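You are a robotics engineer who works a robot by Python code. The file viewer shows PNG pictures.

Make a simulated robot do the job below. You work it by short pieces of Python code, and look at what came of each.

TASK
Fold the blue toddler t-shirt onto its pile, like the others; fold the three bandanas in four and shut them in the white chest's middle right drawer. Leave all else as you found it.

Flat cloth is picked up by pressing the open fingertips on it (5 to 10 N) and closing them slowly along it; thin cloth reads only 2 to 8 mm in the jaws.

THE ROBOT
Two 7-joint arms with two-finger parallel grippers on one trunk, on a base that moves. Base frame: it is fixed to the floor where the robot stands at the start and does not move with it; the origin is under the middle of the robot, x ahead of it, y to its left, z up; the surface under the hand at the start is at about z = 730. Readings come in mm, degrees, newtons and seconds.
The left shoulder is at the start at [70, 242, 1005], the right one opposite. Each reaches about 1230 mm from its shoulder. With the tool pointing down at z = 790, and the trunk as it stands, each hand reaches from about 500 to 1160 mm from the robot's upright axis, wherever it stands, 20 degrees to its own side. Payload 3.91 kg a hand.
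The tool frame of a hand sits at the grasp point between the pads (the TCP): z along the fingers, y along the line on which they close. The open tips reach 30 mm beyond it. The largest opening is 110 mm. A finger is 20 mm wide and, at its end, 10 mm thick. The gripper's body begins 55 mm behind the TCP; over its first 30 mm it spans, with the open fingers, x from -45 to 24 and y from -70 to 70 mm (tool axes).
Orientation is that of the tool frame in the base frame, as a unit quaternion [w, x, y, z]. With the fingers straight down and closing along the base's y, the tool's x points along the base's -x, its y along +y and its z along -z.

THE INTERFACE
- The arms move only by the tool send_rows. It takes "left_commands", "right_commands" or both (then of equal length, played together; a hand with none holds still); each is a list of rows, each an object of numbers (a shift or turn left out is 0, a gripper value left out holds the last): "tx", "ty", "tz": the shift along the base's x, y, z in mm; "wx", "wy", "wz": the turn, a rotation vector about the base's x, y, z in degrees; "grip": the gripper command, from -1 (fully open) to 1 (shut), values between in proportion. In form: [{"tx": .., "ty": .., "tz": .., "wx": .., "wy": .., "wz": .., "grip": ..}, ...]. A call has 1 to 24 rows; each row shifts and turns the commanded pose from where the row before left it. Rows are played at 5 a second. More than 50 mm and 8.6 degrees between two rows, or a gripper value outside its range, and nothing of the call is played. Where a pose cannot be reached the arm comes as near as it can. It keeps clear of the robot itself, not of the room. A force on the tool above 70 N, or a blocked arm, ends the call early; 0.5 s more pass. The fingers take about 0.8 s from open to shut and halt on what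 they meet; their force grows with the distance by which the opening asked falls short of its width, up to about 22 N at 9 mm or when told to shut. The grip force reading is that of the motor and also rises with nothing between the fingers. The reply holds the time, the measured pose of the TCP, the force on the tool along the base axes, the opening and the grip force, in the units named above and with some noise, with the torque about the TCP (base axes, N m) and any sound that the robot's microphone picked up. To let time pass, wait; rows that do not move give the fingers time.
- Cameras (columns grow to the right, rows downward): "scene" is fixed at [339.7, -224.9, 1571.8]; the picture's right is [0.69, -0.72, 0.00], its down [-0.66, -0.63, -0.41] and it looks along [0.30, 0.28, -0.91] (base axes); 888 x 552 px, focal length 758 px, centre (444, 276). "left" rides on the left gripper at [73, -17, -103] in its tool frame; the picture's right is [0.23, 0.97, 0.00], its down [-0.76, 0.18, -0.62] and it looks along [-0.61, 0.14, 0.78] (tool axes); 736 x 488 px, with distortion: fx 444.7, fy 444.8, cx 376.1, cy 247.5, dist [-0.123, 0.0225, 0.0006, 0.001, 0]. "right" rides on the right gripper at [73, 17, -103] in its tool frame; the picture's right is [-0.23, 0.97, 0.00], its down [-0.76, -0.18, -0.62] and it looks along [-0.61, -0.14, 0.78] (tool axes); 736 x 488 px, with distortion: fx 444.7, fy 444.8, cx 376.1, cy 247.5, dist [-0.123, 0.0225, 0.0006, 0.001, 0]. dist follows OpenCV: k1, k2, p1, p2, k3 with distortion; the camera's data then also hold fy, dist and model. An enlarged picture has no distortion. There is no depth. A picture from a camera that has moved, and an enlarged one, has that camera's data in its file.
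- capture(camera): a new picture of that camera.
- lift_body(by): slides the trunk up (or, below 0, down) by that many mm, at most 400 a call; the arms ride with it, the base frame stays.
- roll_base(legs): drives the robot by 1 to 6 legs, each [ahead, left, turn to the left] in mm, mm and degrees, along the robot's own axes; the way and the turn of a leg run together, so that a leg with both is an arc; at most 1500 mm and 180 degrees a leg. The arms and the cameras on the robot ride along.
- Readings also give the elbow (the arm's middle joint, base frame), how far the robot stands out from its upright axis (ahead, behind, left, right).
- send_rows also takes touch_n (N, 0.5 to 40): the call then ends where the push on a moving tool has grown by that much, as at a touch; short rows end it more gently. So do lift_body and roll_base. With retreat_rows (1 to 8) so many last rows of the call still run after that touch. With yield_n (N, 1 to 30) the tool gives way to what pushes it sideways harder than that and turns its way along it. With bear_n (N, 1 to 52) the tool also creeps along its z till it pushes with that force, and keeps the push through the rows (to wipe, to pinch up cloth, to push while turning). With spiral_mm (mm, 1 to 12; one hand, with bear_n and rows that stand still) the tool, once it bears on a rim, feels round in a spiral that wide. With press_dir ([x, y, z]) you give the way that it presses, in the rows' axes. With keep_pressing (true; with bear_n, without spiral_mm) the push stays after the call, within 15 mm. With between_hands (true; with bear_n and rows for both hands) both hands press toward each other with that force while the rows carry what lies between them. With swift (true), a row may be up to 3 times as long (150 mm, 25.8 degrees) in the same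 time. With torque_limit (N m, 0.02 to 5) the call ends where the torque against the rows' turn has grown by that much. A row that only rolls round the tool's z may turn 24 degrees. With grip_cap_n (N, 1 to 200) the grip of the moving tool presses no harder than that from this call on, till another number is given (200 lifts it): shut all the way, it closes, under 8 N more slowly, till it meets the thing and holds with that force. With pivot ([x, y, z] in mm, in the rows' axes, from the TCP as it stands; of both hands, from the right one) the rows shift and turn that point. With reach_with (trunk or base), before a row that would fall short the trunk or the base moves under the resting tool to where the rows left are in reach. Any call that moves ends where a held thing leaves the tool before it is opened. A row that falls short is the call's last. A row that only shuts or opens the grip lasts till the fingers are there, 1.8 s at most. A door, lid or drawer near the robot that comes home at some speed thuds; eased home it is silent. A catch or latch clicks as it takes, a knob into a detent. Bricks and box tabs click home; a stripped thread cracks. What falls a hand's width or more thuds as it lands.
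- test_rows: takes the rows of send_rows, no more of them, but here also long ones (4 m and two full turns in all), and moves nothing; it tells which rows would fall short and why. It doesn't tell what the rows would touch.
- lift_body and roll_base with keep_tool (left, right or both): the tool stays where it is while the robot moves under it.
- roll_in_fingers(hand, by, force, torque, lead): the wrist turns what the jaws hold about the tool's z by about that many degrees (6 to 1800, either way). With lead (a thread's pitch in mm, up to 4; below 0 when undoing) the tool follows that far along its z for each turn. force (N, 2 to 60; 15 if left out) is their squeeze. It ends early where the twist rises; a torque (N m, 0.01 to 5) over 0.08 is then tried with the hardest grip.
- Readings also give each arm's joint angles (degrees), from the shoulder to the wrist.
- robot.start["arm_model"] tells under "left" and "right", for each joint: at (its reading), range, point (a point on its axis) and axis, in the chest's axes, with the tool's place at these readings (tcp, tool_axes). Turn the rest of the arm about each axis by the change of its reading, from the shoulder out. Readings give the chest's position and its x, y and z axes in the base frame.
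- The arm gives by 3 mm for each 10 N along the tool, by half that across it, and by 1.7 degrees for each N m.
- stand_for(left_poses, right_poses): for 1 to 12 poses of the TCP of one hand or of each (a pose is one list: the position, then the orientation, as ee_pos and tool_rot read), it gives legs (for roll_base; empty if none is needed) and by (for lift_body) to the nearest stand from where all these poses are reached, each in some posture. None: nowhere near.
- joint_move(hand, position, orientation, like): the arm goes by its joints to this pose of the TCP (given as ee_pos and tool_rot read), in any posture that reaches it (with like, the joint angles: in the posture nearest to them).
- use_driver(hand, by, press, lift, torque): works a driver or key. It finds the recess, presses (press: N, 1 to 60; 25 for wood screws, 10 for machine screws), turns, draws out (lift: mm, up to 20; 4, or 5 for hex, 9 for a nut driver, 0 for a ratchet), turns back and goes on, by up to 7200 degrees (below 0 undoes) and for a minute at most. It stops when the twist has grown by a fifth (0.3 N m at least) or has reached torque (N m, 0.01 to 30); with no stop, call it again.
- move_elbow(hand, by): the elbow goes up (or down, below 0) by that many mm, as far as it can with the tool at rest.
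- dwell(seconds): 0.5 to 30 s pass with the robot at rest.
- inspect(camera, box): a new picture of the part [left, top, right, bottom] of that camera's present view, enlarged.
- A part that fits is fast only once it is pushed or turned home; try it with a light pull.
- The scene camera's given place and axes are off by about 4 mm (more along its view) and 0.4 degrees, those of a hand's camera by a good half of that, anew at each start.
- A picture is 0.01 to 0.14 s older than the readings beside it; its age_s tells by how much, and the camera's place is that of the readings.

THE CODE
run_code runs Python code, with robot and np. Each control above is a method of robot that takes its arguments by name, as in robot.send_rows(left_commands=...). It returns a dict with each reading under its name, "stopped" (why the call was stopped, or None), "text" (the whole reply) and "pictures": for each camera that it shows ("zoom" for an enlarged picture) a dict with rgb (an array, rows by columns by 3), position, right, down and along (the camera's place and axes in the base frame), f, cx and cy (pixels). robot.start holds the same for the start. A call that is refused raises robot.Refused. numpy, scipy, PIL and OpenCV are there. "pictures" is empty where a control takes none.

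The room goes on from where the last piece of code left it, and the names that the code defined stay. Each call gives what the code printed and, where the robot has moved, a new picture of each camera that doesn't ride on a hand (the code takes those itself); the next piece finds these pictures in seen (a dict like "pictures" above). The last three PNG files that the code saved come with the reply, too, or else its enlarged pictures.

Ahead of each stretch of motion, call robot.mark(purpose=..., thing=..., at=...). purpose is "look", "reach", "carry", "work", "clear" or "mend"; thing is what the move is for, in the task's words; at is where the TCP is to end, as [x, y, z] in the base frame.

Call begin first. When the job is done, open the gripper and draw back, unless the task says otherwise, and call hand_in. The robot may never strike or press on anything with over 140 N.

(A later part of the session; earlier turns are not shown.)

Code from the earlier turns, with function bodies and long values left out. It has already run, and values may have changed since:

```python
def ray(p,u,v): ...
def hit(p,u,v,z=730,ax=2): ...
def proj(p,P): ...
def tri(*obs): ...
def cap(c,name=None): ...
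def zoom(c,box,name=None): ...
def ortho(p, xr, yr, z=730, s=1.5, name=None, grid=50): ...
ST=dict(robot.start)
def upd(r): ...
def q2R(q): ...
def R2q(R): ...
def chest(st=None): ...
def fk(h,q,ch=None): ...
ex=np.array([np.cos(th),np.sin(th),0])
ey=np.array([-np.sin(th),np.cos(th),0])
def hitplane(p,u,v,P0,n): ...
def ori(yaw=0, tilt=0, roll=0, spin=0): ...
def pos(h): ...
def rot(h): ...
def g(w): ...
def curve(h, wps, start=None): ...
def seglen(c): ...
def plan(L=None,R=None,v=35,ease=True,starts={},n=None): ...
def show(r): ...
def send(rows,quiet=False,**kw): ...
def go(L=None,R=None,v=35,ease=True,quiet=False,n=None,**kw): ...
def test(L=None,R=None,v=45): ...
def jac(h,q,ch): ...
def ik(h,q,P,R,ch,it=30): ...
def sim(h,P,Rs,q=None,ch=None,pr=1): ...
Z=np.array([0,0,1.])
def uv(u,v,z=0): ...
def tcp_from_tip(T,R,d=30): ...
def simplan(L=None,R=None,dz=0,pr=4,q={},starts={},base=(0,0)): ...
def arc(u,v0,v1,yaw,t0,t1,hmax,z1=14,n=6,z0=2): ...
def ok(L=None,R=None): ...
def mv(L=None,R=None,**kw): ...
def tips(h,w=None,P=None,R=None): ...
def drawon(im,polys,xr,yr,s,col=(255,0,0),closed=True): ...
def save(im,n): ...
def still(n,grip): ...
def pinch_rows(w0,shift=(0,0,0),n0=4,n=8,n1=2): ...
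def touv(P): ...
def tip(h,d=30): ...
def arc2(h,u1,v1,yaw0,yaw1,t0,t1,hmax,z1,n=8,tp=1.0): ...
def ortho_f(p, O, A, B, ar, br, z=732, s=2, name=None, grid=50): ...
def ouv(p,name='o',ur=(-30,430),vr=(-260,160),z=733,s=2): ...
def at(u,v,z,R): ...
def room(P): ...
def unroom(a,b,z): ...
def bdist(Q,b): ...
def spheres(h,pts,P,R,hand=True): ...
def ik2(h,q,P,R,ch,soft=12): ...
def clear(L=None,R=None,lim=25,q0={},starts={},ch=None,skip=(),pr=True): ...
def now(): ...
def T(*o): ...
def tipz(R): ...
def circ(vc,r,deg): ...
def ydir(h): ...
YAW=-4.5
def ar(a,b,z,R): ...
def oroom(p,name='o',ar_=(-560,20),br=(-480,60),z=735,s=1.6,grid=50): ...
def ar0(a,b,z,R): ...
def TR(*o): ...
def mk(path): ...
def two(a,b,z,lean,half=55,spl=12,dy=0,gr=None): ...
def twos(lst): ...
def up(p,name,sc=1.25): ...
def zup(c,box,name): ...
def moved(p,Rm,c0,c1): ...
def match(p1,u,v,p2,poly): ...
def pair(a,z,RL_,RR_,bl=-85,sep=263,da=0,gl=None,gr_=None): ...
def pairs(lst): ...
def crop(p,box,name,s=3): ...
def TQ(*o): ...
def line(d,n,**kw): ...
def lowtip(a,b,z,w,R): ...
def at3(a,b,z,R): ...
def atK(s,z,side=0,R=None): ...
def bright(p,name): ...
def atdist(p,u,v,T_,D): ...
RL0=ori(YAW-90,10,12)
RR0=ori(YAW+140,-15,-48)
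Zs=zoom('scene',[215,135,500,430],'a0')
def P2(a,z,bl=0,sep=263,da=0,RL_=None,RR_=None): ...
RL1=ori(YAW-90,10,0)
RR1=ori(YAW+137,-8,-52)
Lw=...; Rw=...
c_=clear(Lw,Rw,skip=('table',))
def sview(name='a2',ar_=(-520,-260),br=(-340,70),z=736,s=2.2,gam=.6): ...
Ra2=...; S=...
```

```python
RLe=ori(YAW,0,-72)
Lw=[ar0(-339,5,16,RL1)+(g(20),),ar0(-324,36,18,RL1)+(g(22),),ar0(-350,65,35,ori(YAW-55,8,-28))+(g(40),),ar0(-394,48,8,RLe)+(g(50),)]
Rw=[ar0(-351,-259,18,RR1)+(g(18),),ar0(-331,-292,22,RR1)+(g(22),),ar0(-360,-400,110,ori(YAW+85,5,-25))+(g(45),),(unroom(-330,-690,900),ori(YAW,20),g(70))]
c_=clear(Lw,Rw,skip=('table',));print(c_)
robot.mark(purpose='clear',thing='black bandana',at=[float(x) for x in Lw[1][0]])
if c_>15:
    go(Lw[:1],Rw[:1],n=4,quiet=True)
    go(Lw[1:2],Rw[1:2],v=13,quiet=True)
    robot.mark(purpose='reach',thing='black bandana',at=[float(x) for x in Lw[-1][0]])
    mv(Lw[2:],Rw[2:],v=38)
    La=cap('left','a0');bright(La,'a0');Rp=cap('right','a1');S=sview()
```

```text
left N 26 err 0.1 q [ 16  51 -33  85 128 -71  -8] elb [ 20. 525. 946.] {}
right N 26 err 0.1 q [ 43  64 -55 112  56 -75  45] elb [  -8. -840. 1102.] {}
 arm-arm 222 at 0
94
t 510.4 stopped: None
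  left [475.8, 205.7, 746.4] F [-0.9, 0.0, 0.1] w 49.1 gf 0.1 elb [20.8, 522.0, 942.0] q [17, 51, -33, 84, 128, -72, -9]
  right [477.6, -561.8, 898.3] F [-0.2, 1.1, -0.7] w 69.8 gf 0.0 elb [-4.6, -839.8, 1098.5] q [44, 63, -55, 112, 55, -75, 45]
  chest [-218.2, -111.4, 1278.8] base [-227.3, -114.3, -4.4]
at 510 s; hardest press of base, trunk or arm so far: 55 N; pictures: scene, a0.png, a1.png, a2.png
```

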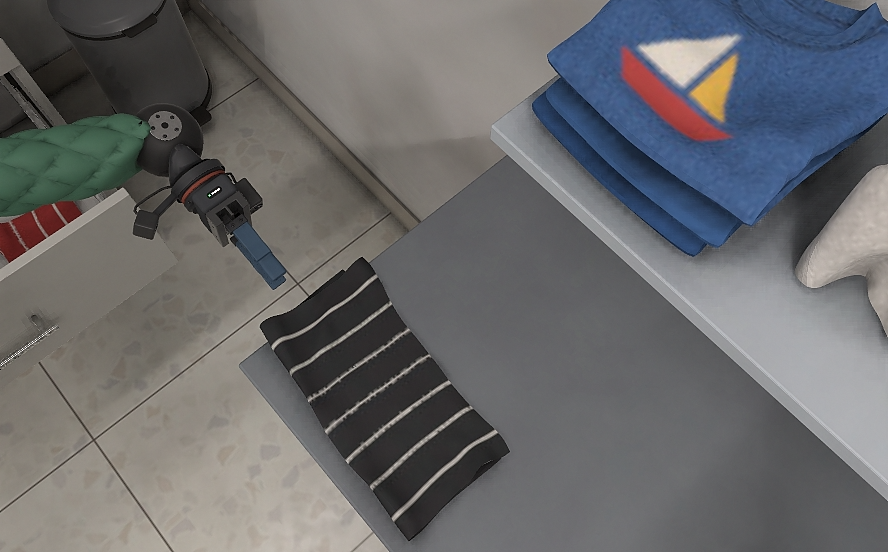

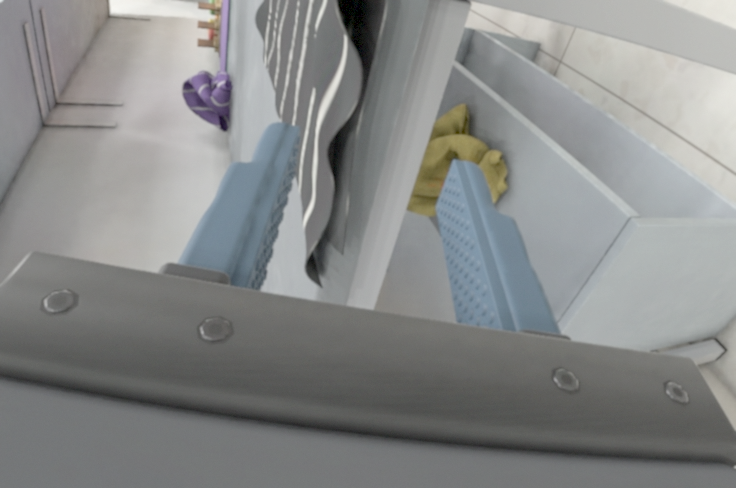

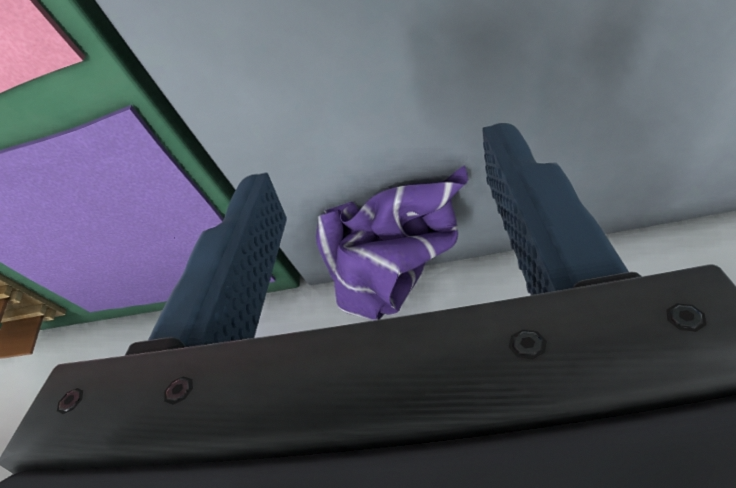

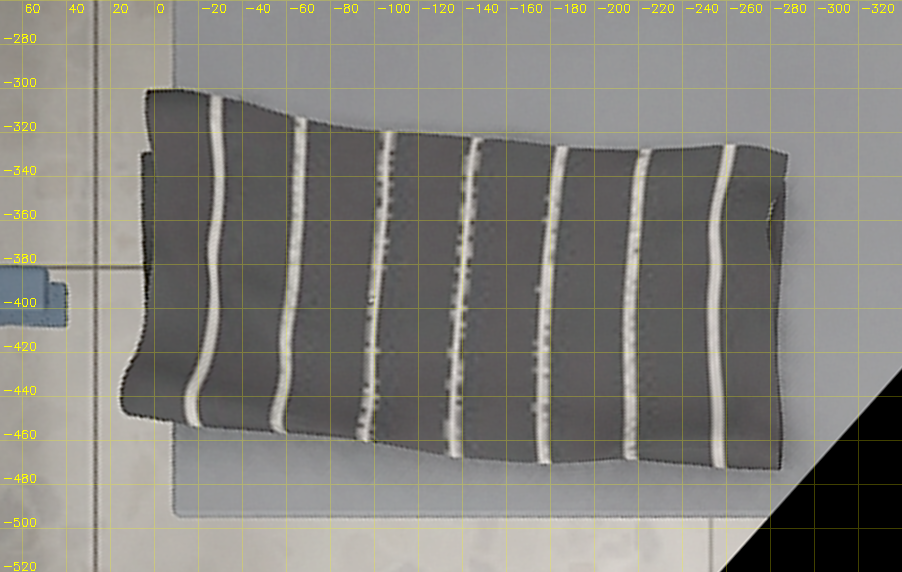

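```python
A_=-383;RLe=ori(YAW,0,-74)
Lw=[lowtip(A_,18,-16,56,RLe),lowtip(A_,-3,-10,52,RLe),lowtip(A_,-3,4,46,RLe),lowtip(A_,-5,14,40,RLe),lowtip(A_,-15,16,34,RLe)]
robot.mark(purpose='reach',thing='black bandana',at=[float(x) for x in Lw[-1][0]])
mv(Lw,None,v=11)
Za=zoom('left',[280,100,500,320],'a0');bright(Za,'a0');Zs=zoom('scene',[255,240,385,350],'a1');bright(Zs,'a1')
```

```text
t 513.3 stopped: None
  left [477.2, 148.8, 766.2] F [-1.3, 24.2, -9.1] w 43.2 gf 7.9 elb [31.2, 507.1, 938.9] q [18, 49, -35, 89, 126, -67, -3]
  right [478.1, -561.7, 899.4] F [0.0, -0.3, 0.8] w 69.8 gf 0.0 elb [-8.4, -836.8, 1097.3] q [44, 63, -55, 112, 55, -75, 45]
  chest [-216.5, -108.6, 1280.8] base [-227.3, -114.2, -4.3]
at 514 s; hardest press of base, trunk or arm so far: 55 N; pictures: scene, a0.png, a1.png
```

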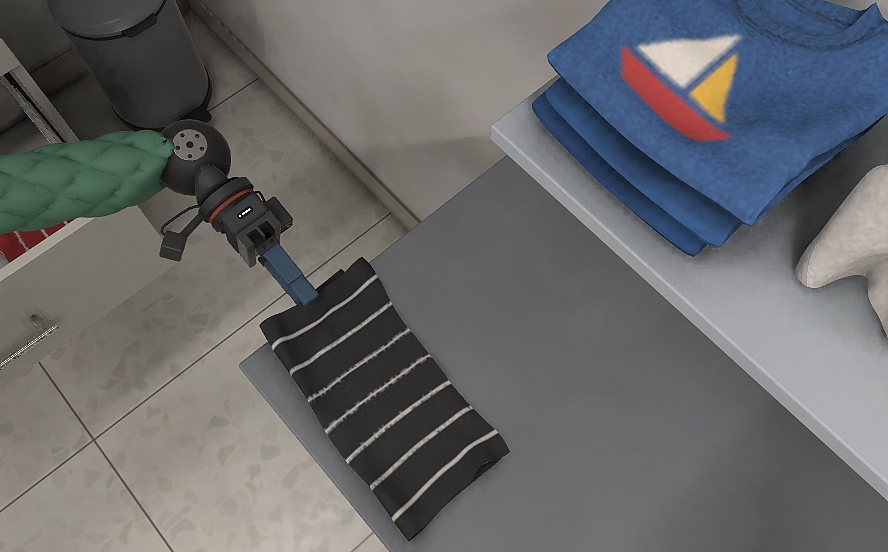

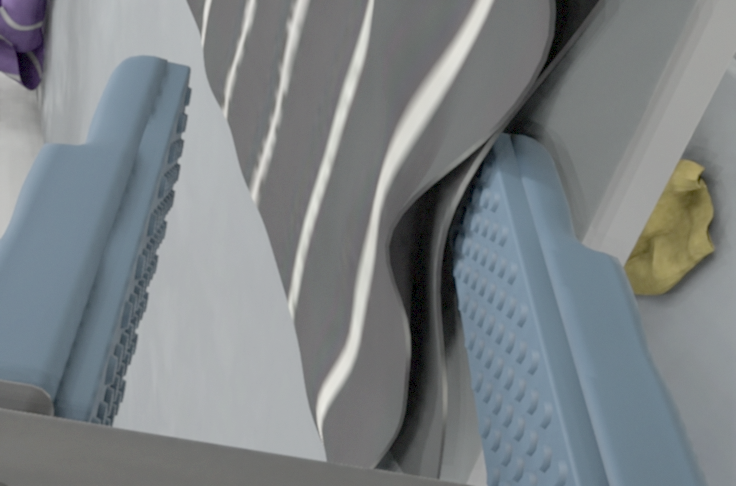

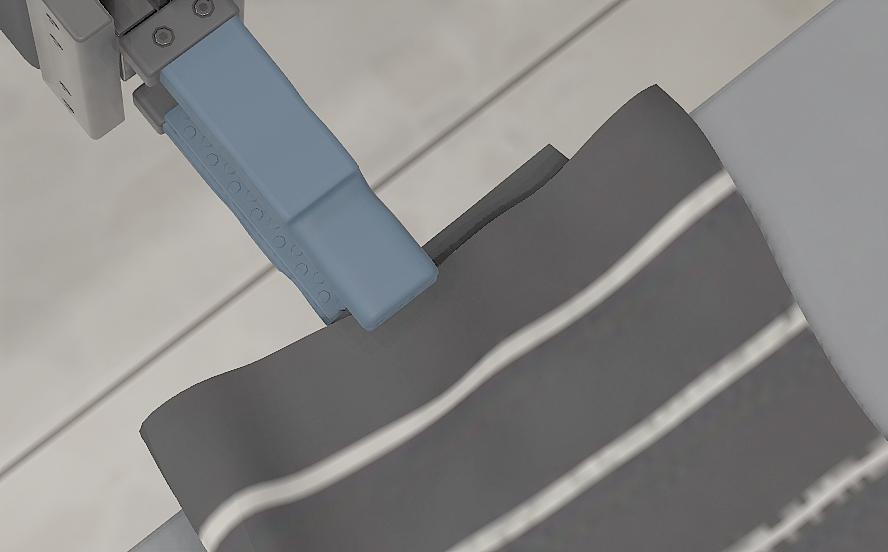

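```python
robot.mark(purpose='mend',thing='black bandana',at=[float(x) for x in lowtip(A_,-15,17,34,RLe)[0]])
r=send({'left_commands':line(ey*9,2,grip=g(36))})
w_=ST['left_gripper_width'];y=rot('left')[:,1]*np.sign(rot('left')[2,1]);print(room(tip('left')-y*w_/2).round(1))
Za=zoom('left',[280,100,500,320],'a0');bright(Za,'a0')
```

```text
t 516.0 stopped: None
  left [479.5, 144.7, 769.8] F [0.0, 0.4, 0.3] w 36.3 gf 0.1 elb [33.7, 505.1, 932.4] q [18, 48, -34, 88, 127, -68, -4]
  right [478.0, -562.5, 898.9] F [0.1, -0.4, 0.7] w 69.8 gf 0.1 elb [-4.9, -840.1, 1099.7] q [44, 63, -55, 112, 55, -75, 45]
  chest [-217.7, -112.5, 1280.1] base [-227.3, -114.3, -4.4]
[[-383.1   -7.2  744.1]]
at 516 s; hardest press of base, trunk or arm so far: 55 N; pictures: scene, a0.png
```

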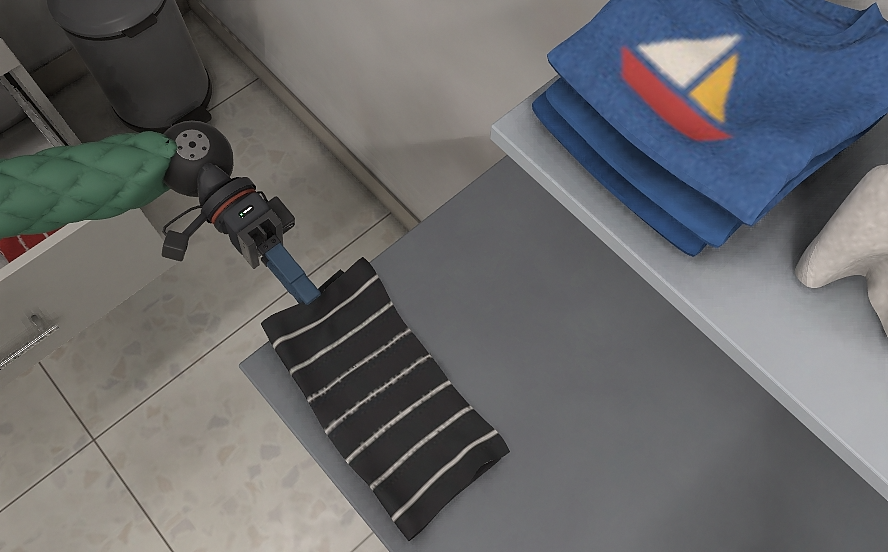

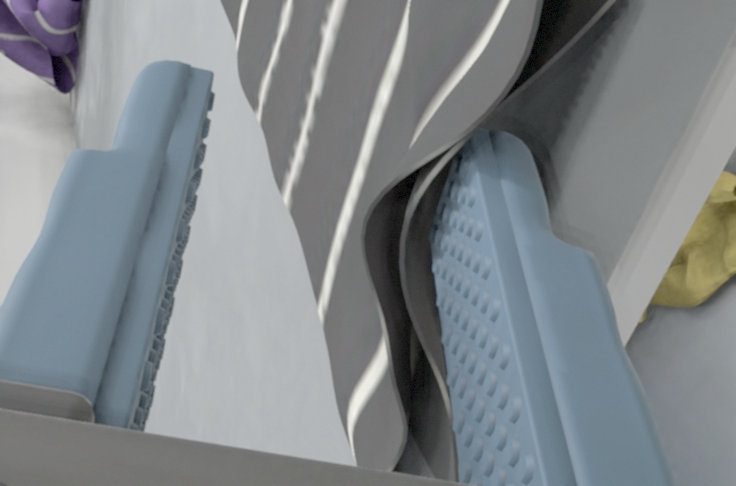

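```python
robot.mark(purpose='reach',thing='black bandana',at=[float(x) for x in pos('left')-ey*13])
rows=line(-ey*13+Z*1,3,grip=g(36))+[dict(tz=-1.0,grip=g(w)) for w in(28,20,12,4)]+[dict(tz=.05,grip=1.0)]*4
send({'left_commands':rows})
print(room(tip('left')).round(1))
Za=zoom('left',[280,100,500,320],'a0');bright(Za,'a0');Zs=zoom('scene',[255,240,385,350],'a1');bright(Zs,'a1');S=sview()
```

```text
t 519.2 stopped: None
  left [477.6, 132.6, 768.1] F [0.4, 0.2, -0.1] w 2.1 gf 11.6 elb [32.8, 499.3, 926.6] q [18, 48, -34, 88, 126, -67, -4]
  right [478.1, -562.6, 898.9] F [-0.5, -0.1, -0.8] w 69.8 gf 0.2 elb [-4.9, -840.1, 1099.7] q [44, 63, -55, 112, 55, -75, 45]
  chest [-217.7, -112.6, 1280.1] base [-227.3, -114.3, -4.4]
[[-384.   -24.3  759.7]]
at 519 s; hardest press of base, trunk or arm so far: 55 N; pictures: scene, a0.png, a1.png, a2.png
```

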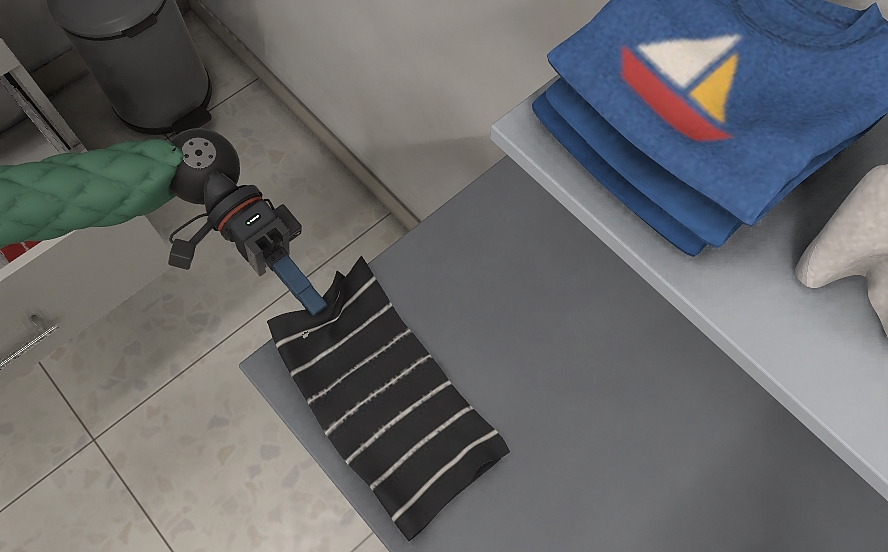

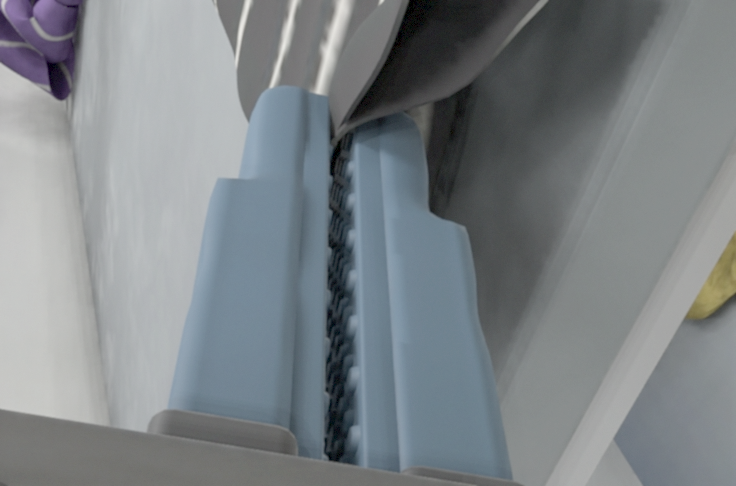

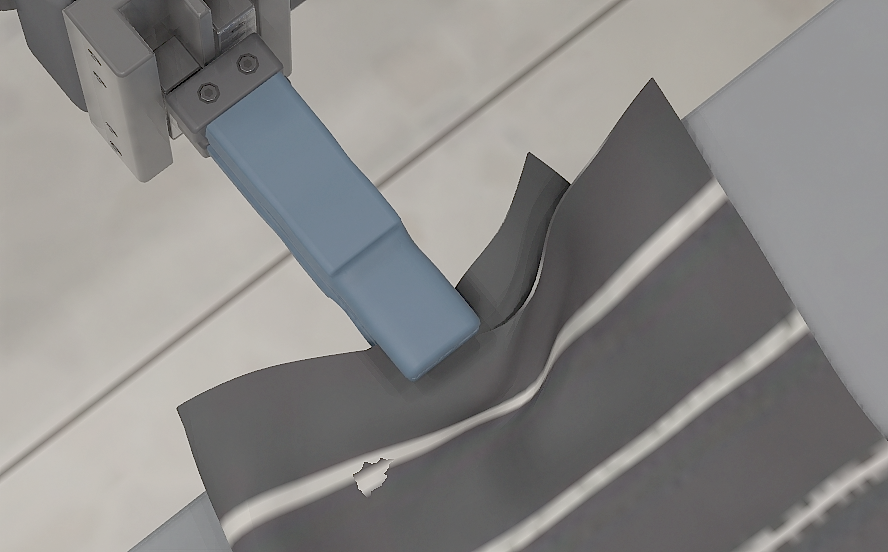

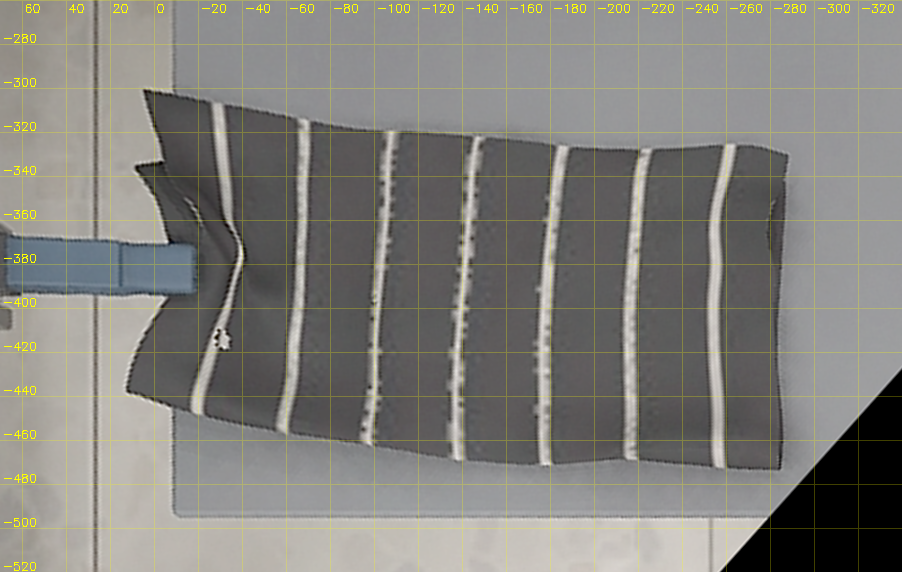

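```python
Lw=[ar0(-384,-26,62,ori(YAW,0,-58)),ar0(-388,-62,108,ori(YAW,3,-32)),ar0(-394,-140,122,ori(YAW+1,6,-4)),ar0(-400,-222,82,ori(YAW+2,8,18)),ar0(-404,-268,24,ori(YAW+3,8,30))]
c_=clear(Lw,None,skip=('table',));print(c_)
robot.mark(purpose='work',thing='black bandana',at=[float(x) for x in Lw[-1][0]])
if c_>15:
    mv(Lw,None,v=30)
    La=cap('left','a0');bright(La,'a0');S=sview()
    Lq=dict(La);Lq['rgb']=(255*(La['rgb']/255.)**.6).astype(np.uint8);oroom(Lq,'a1',(-480,-280),(-340,-100),z=736,s=3,grid=20)
```

```text
left N 19 err 0.1 q [  72   19 -105   99   60 -103   87] elb [ 365.  228. 1107.] {}
 arm-arm 198 at 19
118
t 524.1 stopped: None
  left [431.3, -151.6, 780.5] F [-1.1, 0.2, -0.3] w 2.1 gf 11.6 elb [351.8, 238.1, 1080.0] q [68, 20, -101, 100, 56, -106, 85]
  right [478.0, -563.0, 898.8] F [0.1, -0.3, 0.0] w 69.8 gf 0.1 elb [-4.9, -840.1, 1099.7] q [44, 63, -55, 112, 55, -76, 45]
  chest [-215.9, -115.9, 1278.8] base [-227.3, -114.3, -4.3]
at 524 s; hardest press of base, trunk or arm so far: 55 N; pictures: scene, a0.png, a2.png, a1.png
```

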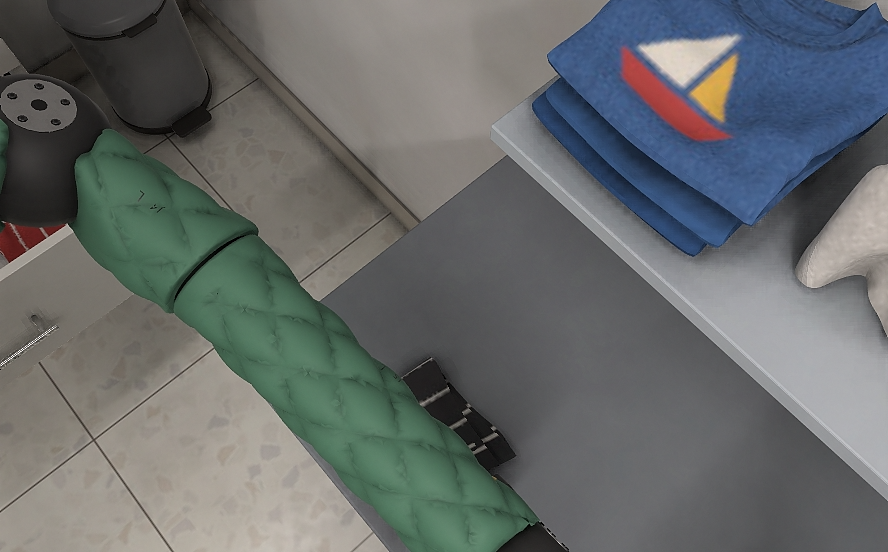

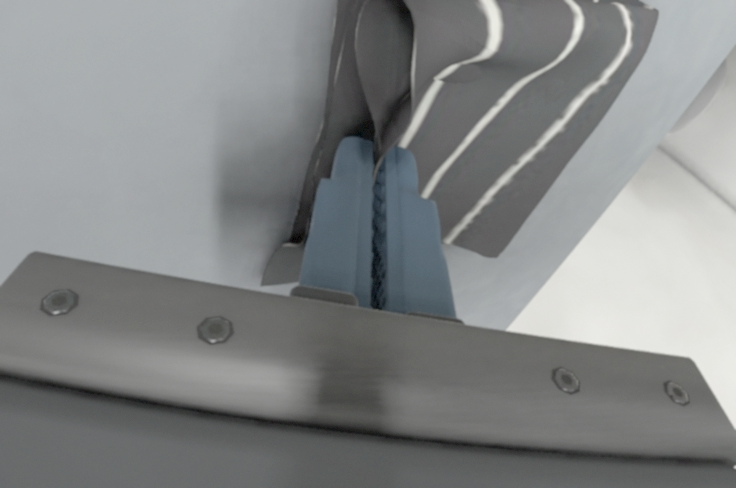

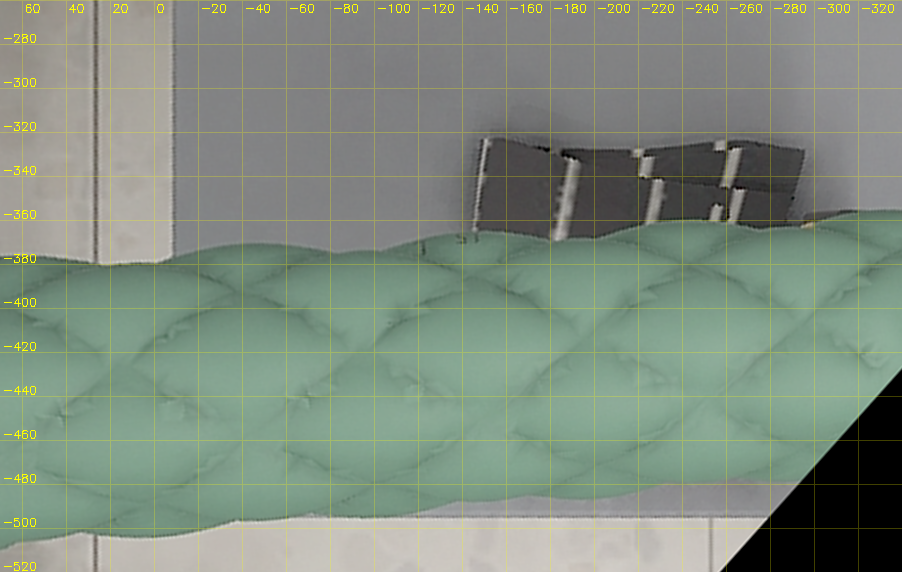

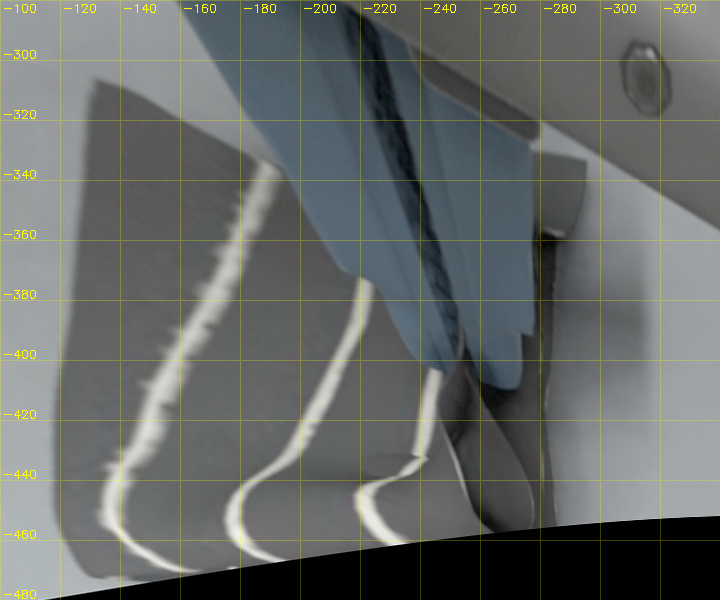

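```python
R_=ori(YAW+3,8,32)
Lw=[ar0(-404,-268,23,R_)+(g(20),),ar0(-404,-296,28,R_)+(g(22),),ar0(-404,-298,70,ori(YAW-10,8,20))+(g(34),),ar0(-395,-190,95,ori(YAW-88,8,0))+(g(56),)]
print(clear(Lw,None,skip=('table',)))
robot.mark(purpose='clear',thing='black bandana',at=[float(x) for x in Lw[-1][0]])
go(Lw[:1],None,n=4,quiet=True,grip_cap_n=200);go(Lw[1:2],None,v=11,quiet=True);mv(Lw[2:],None,v=34)
La=cap('left','a0');bright(La,'a0');S=sview()
Lq=dict(La);Lq['rgb']=(255*(La['rgb']/255.)**.6).astype(np.uint8);oroom(Lq,'a1',(-510,-280),(-340,-100),z=740,s=3,grid=20)
```

```text
left N 19 err 0.0 q [  82   41 -107  112   78  -64  -16] elb [ 309.  423. 1210.] {}
 arm-arm 168 at 2
102
t 532.2 stopped: None
  left [452.0, -55.2, 854.7] F [0.3, 0.5, -0.4] w 55.2 gf 0.0 elb [309.7, 426.1, 1222.9] q [84, 41, -109, 112, 79, -62, -16]
  right [477.8, -562.7, 899.3] F [0.5, 0.2, 0.1] w 69.8 gf 0.1 elb [-7.9, -838.7, 1099.6] q [44, 63, -55, 112, 55, -75, 45]
  chest [-215.8, -113.2, 1280.9] base [-227.3, -114.3, -4.4]
at 532 s; hardest press of base, trunk or arm so far: 55 N; pictures: scene, a0.png, a2.png, a1.png
```

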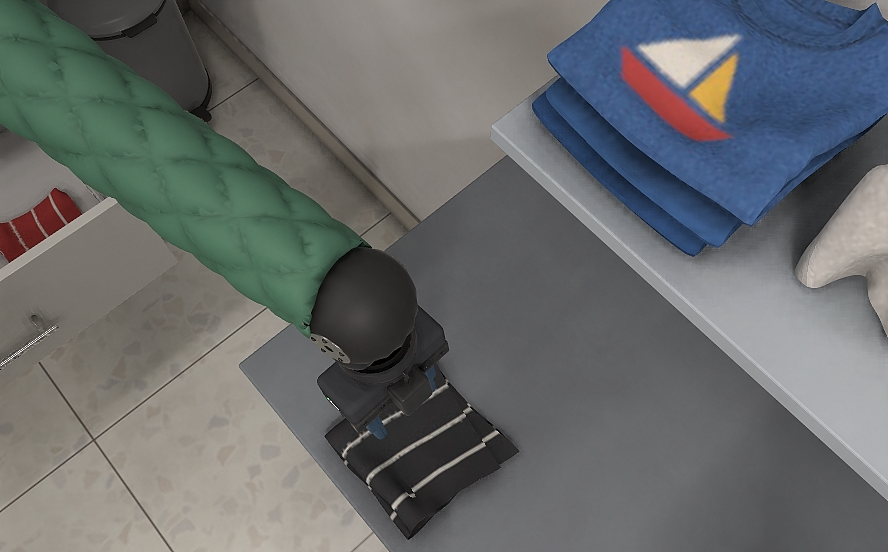

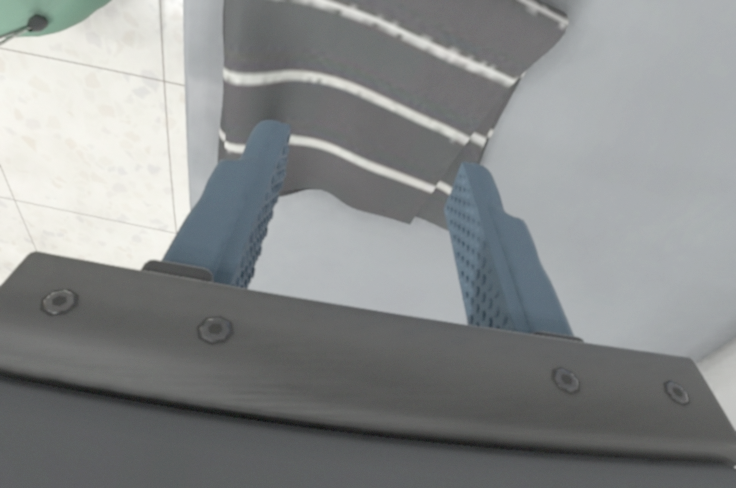

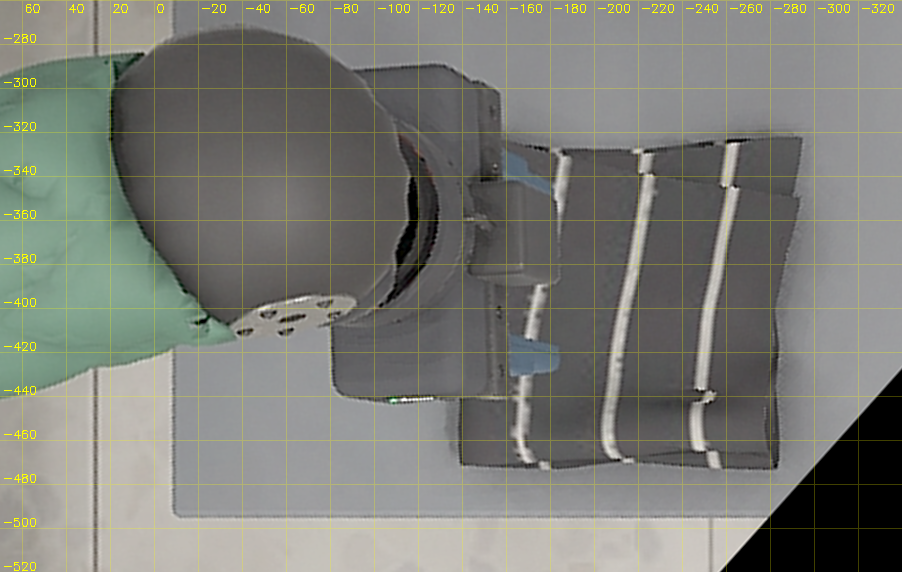

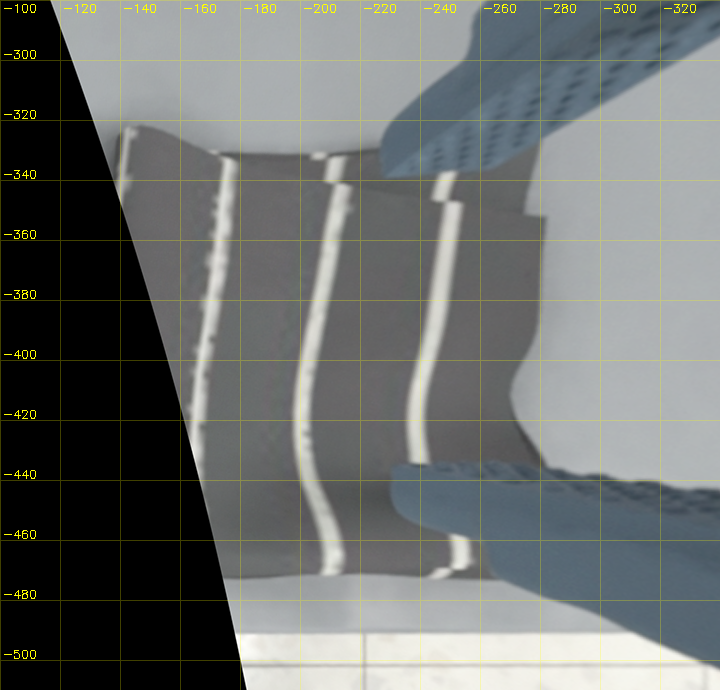

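```python
RLf=ori(YAW-90,0,0)
Lw=[ar0(-402,-213,16,RLf)+(g(56),)]
robot.mark(purpose='work',thing='black bandana',at=[float(x) for x in Lw[-1][0]-ex*47])
mv(Lw,None,v=26,quiet=True)
rows=[dict(tz=-2.5,grip=g(56))]*4+still(2,g(56))+line(-ex*6,1,grip=g(56))+line(-ex*35,3,grip=g(56))+line(-ex*6,1,grip=g(56))
r=send({'left_commands':rows},bear_n=2.5,press_dir=[0,0,-1])
print(room(tip('left')))
RLg=ori(YAW-90,0,70);B_=-228
Lw=[ar0(-451,-214,36,ori(YAW-90,0,4))+(g(58),),ar0(-500,-220,68,ori(YAW-90,0,30))+(g(60),),ar0(-550,B_,34,ori(YAW-90,0,58))+(g(62),),ar0(-545,B_,10,RLg)+(g(62),)]
c_=clear(Lw,None,skip=('table',));print(c_)
robot.mark(purpose='reach',thing='black bandana',at=[float(x) for x in Lw[-1][0]])
mv(Lw,None,v=32)
La=cap('left','a0');bright(La,'a0');S=sview('a2',(-560,-330),(-330,-80),740,2.6)
```

```text
t 536.3 stopped: None
  left [394.5, -79.2, 761.4] F [0.8, -0.1, 4.2] w 55.2 gf 0.1 elb [331.8, 369.3, 1180.6] q [79, 34, -115, 111, 68, -65, -6]
  right [477.8, -562.7, 899.3] F [-0.1, 0.1, 0.0] w 69.8 gf 0.1 elb [-6.1, -839.9, 1099.9] q [44, 63, -55, 112, 55, -75, 45]
  chest [-216.7, -115.4, 1280.5] base [-227.3, -114.3, -4.4]
[[-450.3 -213.1  731.4]]
left N 13 err 0.1 q [  60   31 -127  125  -27 -104   28] elb [ 284.  344. 1021.] {}
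 arm-arm 325 at 3
175
t 539.7 stopped: None
  left [270.2, -85.5, 750.2] F [-0.6, -0.2, 1.1] w 62.0 gf 0.1 elb [259.6, 361.1, 1004.8] q [56, 32, -123, 124, -30, -102, 24]
  right [477.8, -562.9, 899.5] F [0.4, -0.8, 0.4] w 69.8 gf 0.0 elb [-4.9, -840.8, 1099.6] q [44, 63, -55, 112, 55, -75, 45]
  chest [-218.4, -114.4, 1280.5] base [-227.3, -114.3, -4.4]
at 540 s; hardest press of base, trunk or arm so far: 55 N; pictures: scene, a0.png, a2.png
```

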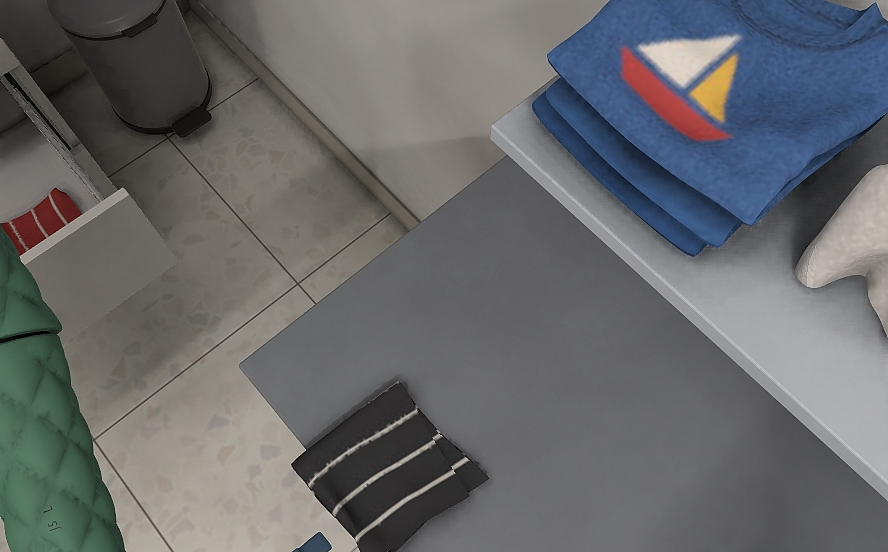

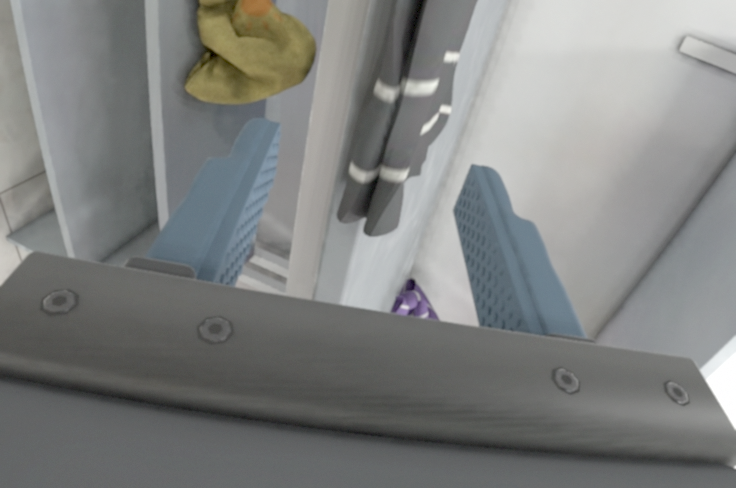

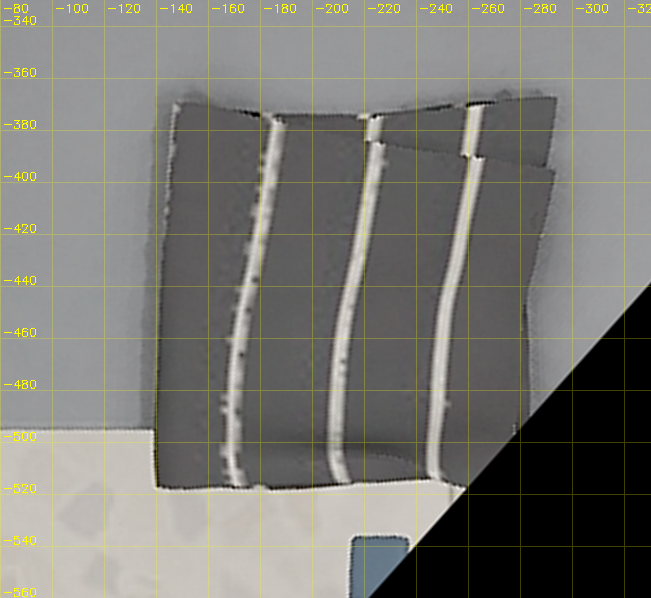

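```python
B_=-232
Lw=[lowtip(-528,B_,-20,56,RLg),lowtip(-502,B_,-14,56,RLg),lowtip(-501,B_,-2,54,RLg)]
robot.mark(purpose='reach',thing='black bandana',at=[float(x) for x in Lw[-1][0]])
rows=plan(Lw,None,n=6);rows['left_commands']+=[dict(tz=-1.0,grip=g(w)) for w in(44,33,22,11,0)]+[dict(tz=.05,grip=1.0)]*3
send(rows)
Zs=zoom('scene',[280,370,490,552],'a1');bright(Zs,'a1');La=cap('left','a0');bright(La,'a0')
```

```text
t 542.6 stopped: None
  left [323.2, -92.6, 759.3] F [0.4, -0.3, 0.4] w 2.7 gf 22.3 elb [262.5, 370.3, 1016.4] q [58, 34, -118, 122, -27, -96, 23]
  right [477.8, -562.7, 899.2] F [0.5, -0.2, -0.3] w 69.8 gf 0.1 elb [-4.9, -840.8, 1099.6] q [44, 63, -55, 112, 55, -75, 45]
  chest [-218.1, -114.4, 1280.1] base [-227.3, -114.3, -4.4]
at 543 s; hardest press of base, trunk or arm so far: 55 N; pictures: scene, a1.png, a0.png
```

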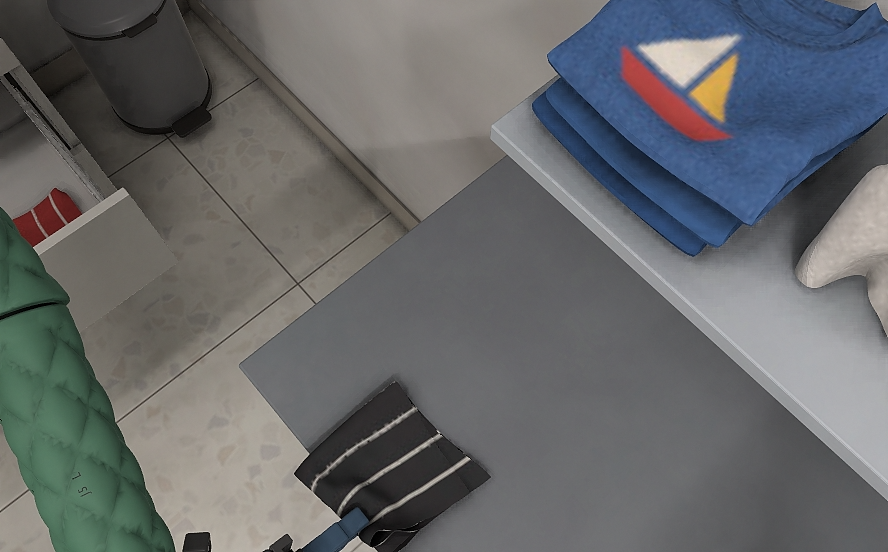

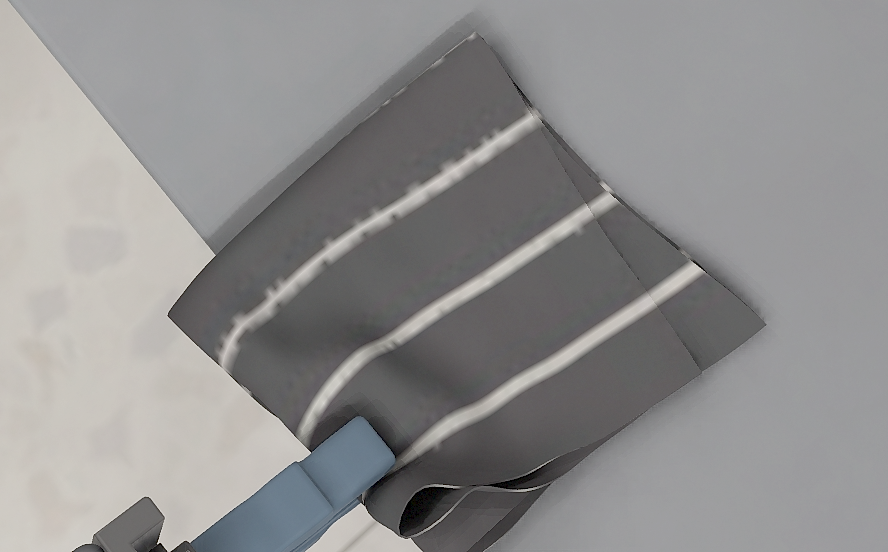

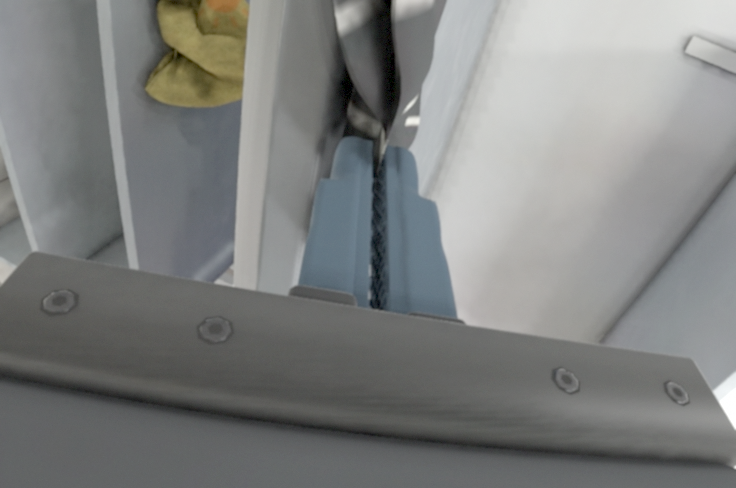

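```python
Lw=[at3(-470,B_,808,ori(YAW-90,0,48)),at3(-470,-190,890,ori(YAW-80,0,18)),at3(-570,200,870,ori(YAW-5,0,0)),at3(-700,530,765,ori(YAW+72,0,-3)),at3(-712,580,660,ori(YAW+90,0,-6)),at3(-712,585,545,ori(YAW+90,0,-12))]
L2=[at3(-712,585,512,ori(YAW+90,0,-15)),at3(-765,580,462,ori(YAW+90,0,-26)),at3(-812,575,424,ori(YAW+90,0,-34))]
c_=clear(Lw+L2,None,skip=('table',));print(c_)
```

```text
left N 48 err 0.1 q [-39  56  -5  65 151 -18  -7] elb [-272.  581. 1020.] {'dside2': (46, 'fore2', 48), 'thandle': (33, 'fore2', 44)}
 arm-arm 325 at 43
33
at 543 s; hardest press of base, trunk or arm so far: 55 N; pictures: none, as the robot has not moved
```

```python
robot.mark(purpose='carry',thing='black bandana',at=[float(x) for x in L2[-1][0]])
mv(Lw,None,v=38)
Ld=cap('left','a0');bright(Ld,'a0')
```

```text
t 552.8 stopped: None
  left [190.0, 738.1, 574.4] F [-0.5, 0.4, -0.5] w 2.7 gf 22.2 elb [-51.7, 654.8, 1213.4] q [46, 85, -113, 78, 126, -13, 55]
  right [478.2, -560.8, 898.7] F [-0.4, 0.1, -0.1] w 69.8 gf 0.0 elb [-8.3, -843.7, 1097.1] q [44, 63, -55, 112, 55, -75, 45]
  chest [-219.8, -109.5, 1280.9] base [-227.3, -114.3, -4.4]
at 553 s; hardest press of base, trunk or arm so far: 55 N; pictures: scene, a0.png
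```

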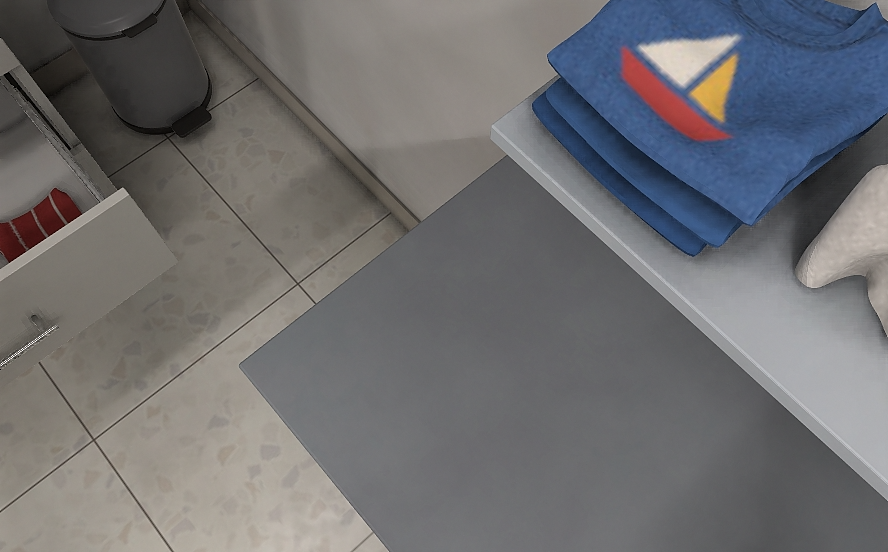

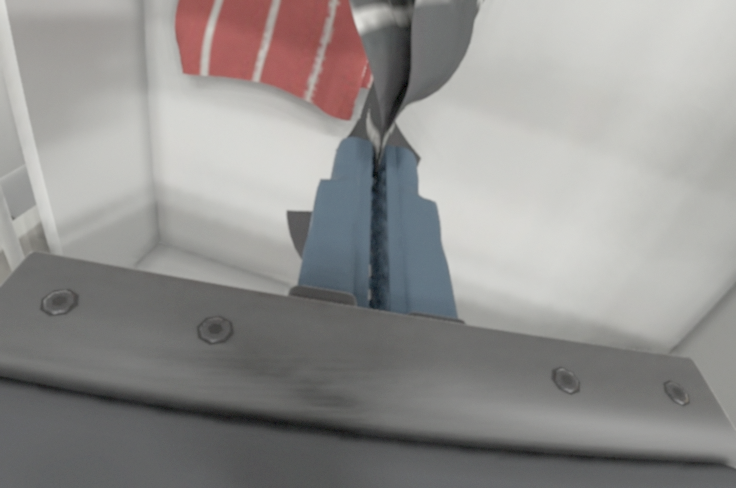

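```python
c_=clear(L2,None,skip=('table',));print(c_)
robot.mark(purpose='carry',thing='black bandana',at=[float(x) for x in L2[-1][0]])
if c_>15:
    mv(L2,None,v=24)
    Ld=cap('left','a0');bright(Ld,'a0')
```

```text
left N 7 err 0.2 q [-40  56  -5  65 151 -17  -7] elb [-274.  586. 1020.] {'dside2': (46, 'fore2', 7), 'thandle': (34, 'fore2', 3)}
 arm-arm 325 at 0
34
t 556.6 stopped: None
  left [79.7, 736.8, 448.3] F [-0.7, 0.7, -0.6] w 2.8 gf 22.3 elb [-272.1, 577.9, 1015.3] q [-38, 55, -6, 64, 151, -18, -6]
  right [478.0, -560.9, 898.7] F [0.3, -0.2, 0.3] w 69.8 gf 0.1 elb [-7.0, -838.9, 1095.9] q [44, 63, -55, 111, 55, -75, 45]
  chest [-222.8, -110.1, 1280.7] base [-227.3, -114.2, -4.4]
at 557 s; hardest press of base, trunk or arm so far: 55 N; pictures: scene, a0.png
```

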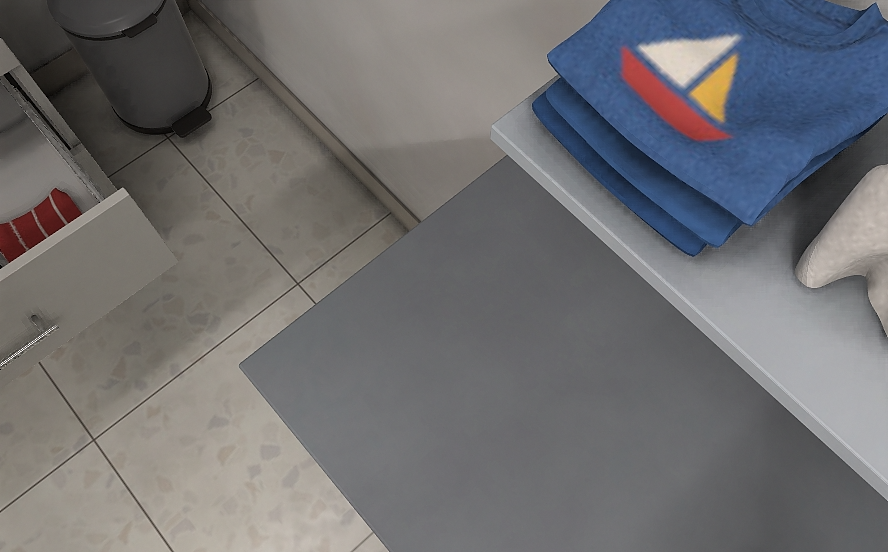

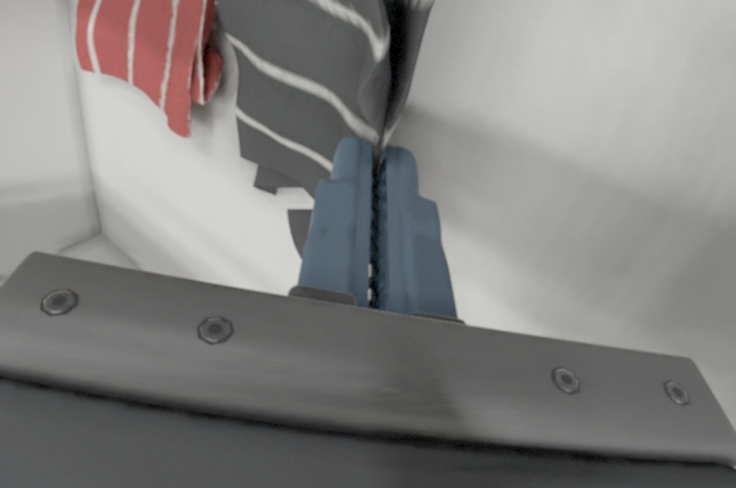

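```python
Zr1=zoom('left',[120,0,300,160],'a1')
R_=rot('left')
Lw=[at3(-817,575,420,R_)+(g(22),),at3(-852,575,422,R_)+(g(26),),at3(-845,570,480,ori(YAW+88,0,-22))+(g(40),),at3(-780,520,600,ori(YAW+85,0,-6))+(g(70),)]
c_=clear(Lw,None);print(c_)
robot.mark(purpose='clear',thing='black bandana',at=[float(x) for x in Lw[-1][0]])
if c_>12:
    go(Lw[:1],None,n=4,quiet=True);r=go(Lw[1:2],None,v=12);mv(Lw[2:],None,v=35)
    Ld=cap('left','a0');bright(Ld,'a0');Lq=dict(Ld);Lq['rgb']=(255*(Ld['rgb']/255.)**.7).astype(np.uint8);oroom(Lq,'a2',(-900,-490),(450,700),z=388,s=2,grid=20)
```

```text
left N 9 err 0.2 q [-58 105 -24  95 145  -2  43] elb [  19.  645. 1317.] {'dside2': (17, 'body', 2)}
 arm-arm 325 at 0
17
t 559.5 stopped: None
  left [39.1, 738.3, 446.9] F [-0.1, 0.4, 1.2] w 25.9 gf 0.1 elb [-309.3, 557.1, 1000.6] q [-42, 50, 3, 65, 140, -21, -3]
  right [478.3, -560.8, 898.6] F [-0.6, -0.2, 0.9] w 69.8 gf 0.1 elb [-5.4, -840.9, 1097.5] q [44, 63, -55, 111, 55, -75, 45]
  chest [-222.7, -110.3, 1280.4] base [-227.3, -114.3, -4.4]
t 562.5 stopped: None
  left [120.9, 678.8, 631.3] F [0.0, 0.2, 0.3] w 70.0 gf 0.1 elb [14.3, 645.4, 1315.3] q [-58, 104, -24, 95, 152, -2, 35]
  right [478.1, -561.1, 898.6] F [0.5, 0.2, -0.5] w 69.8 gf 0.1 elb [-5.9, -838.7, 1097.4] q [44, 63, -55, 112, 55, -75, 45]
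  chest [-218.9, -109.8, 1282.0] base [-227.3, -114.3, -4.4]
at 563 s; hardest press of base, trunk or arm so far: 55 N; pictures: scene, a1.png, a0.png, a2.png
```

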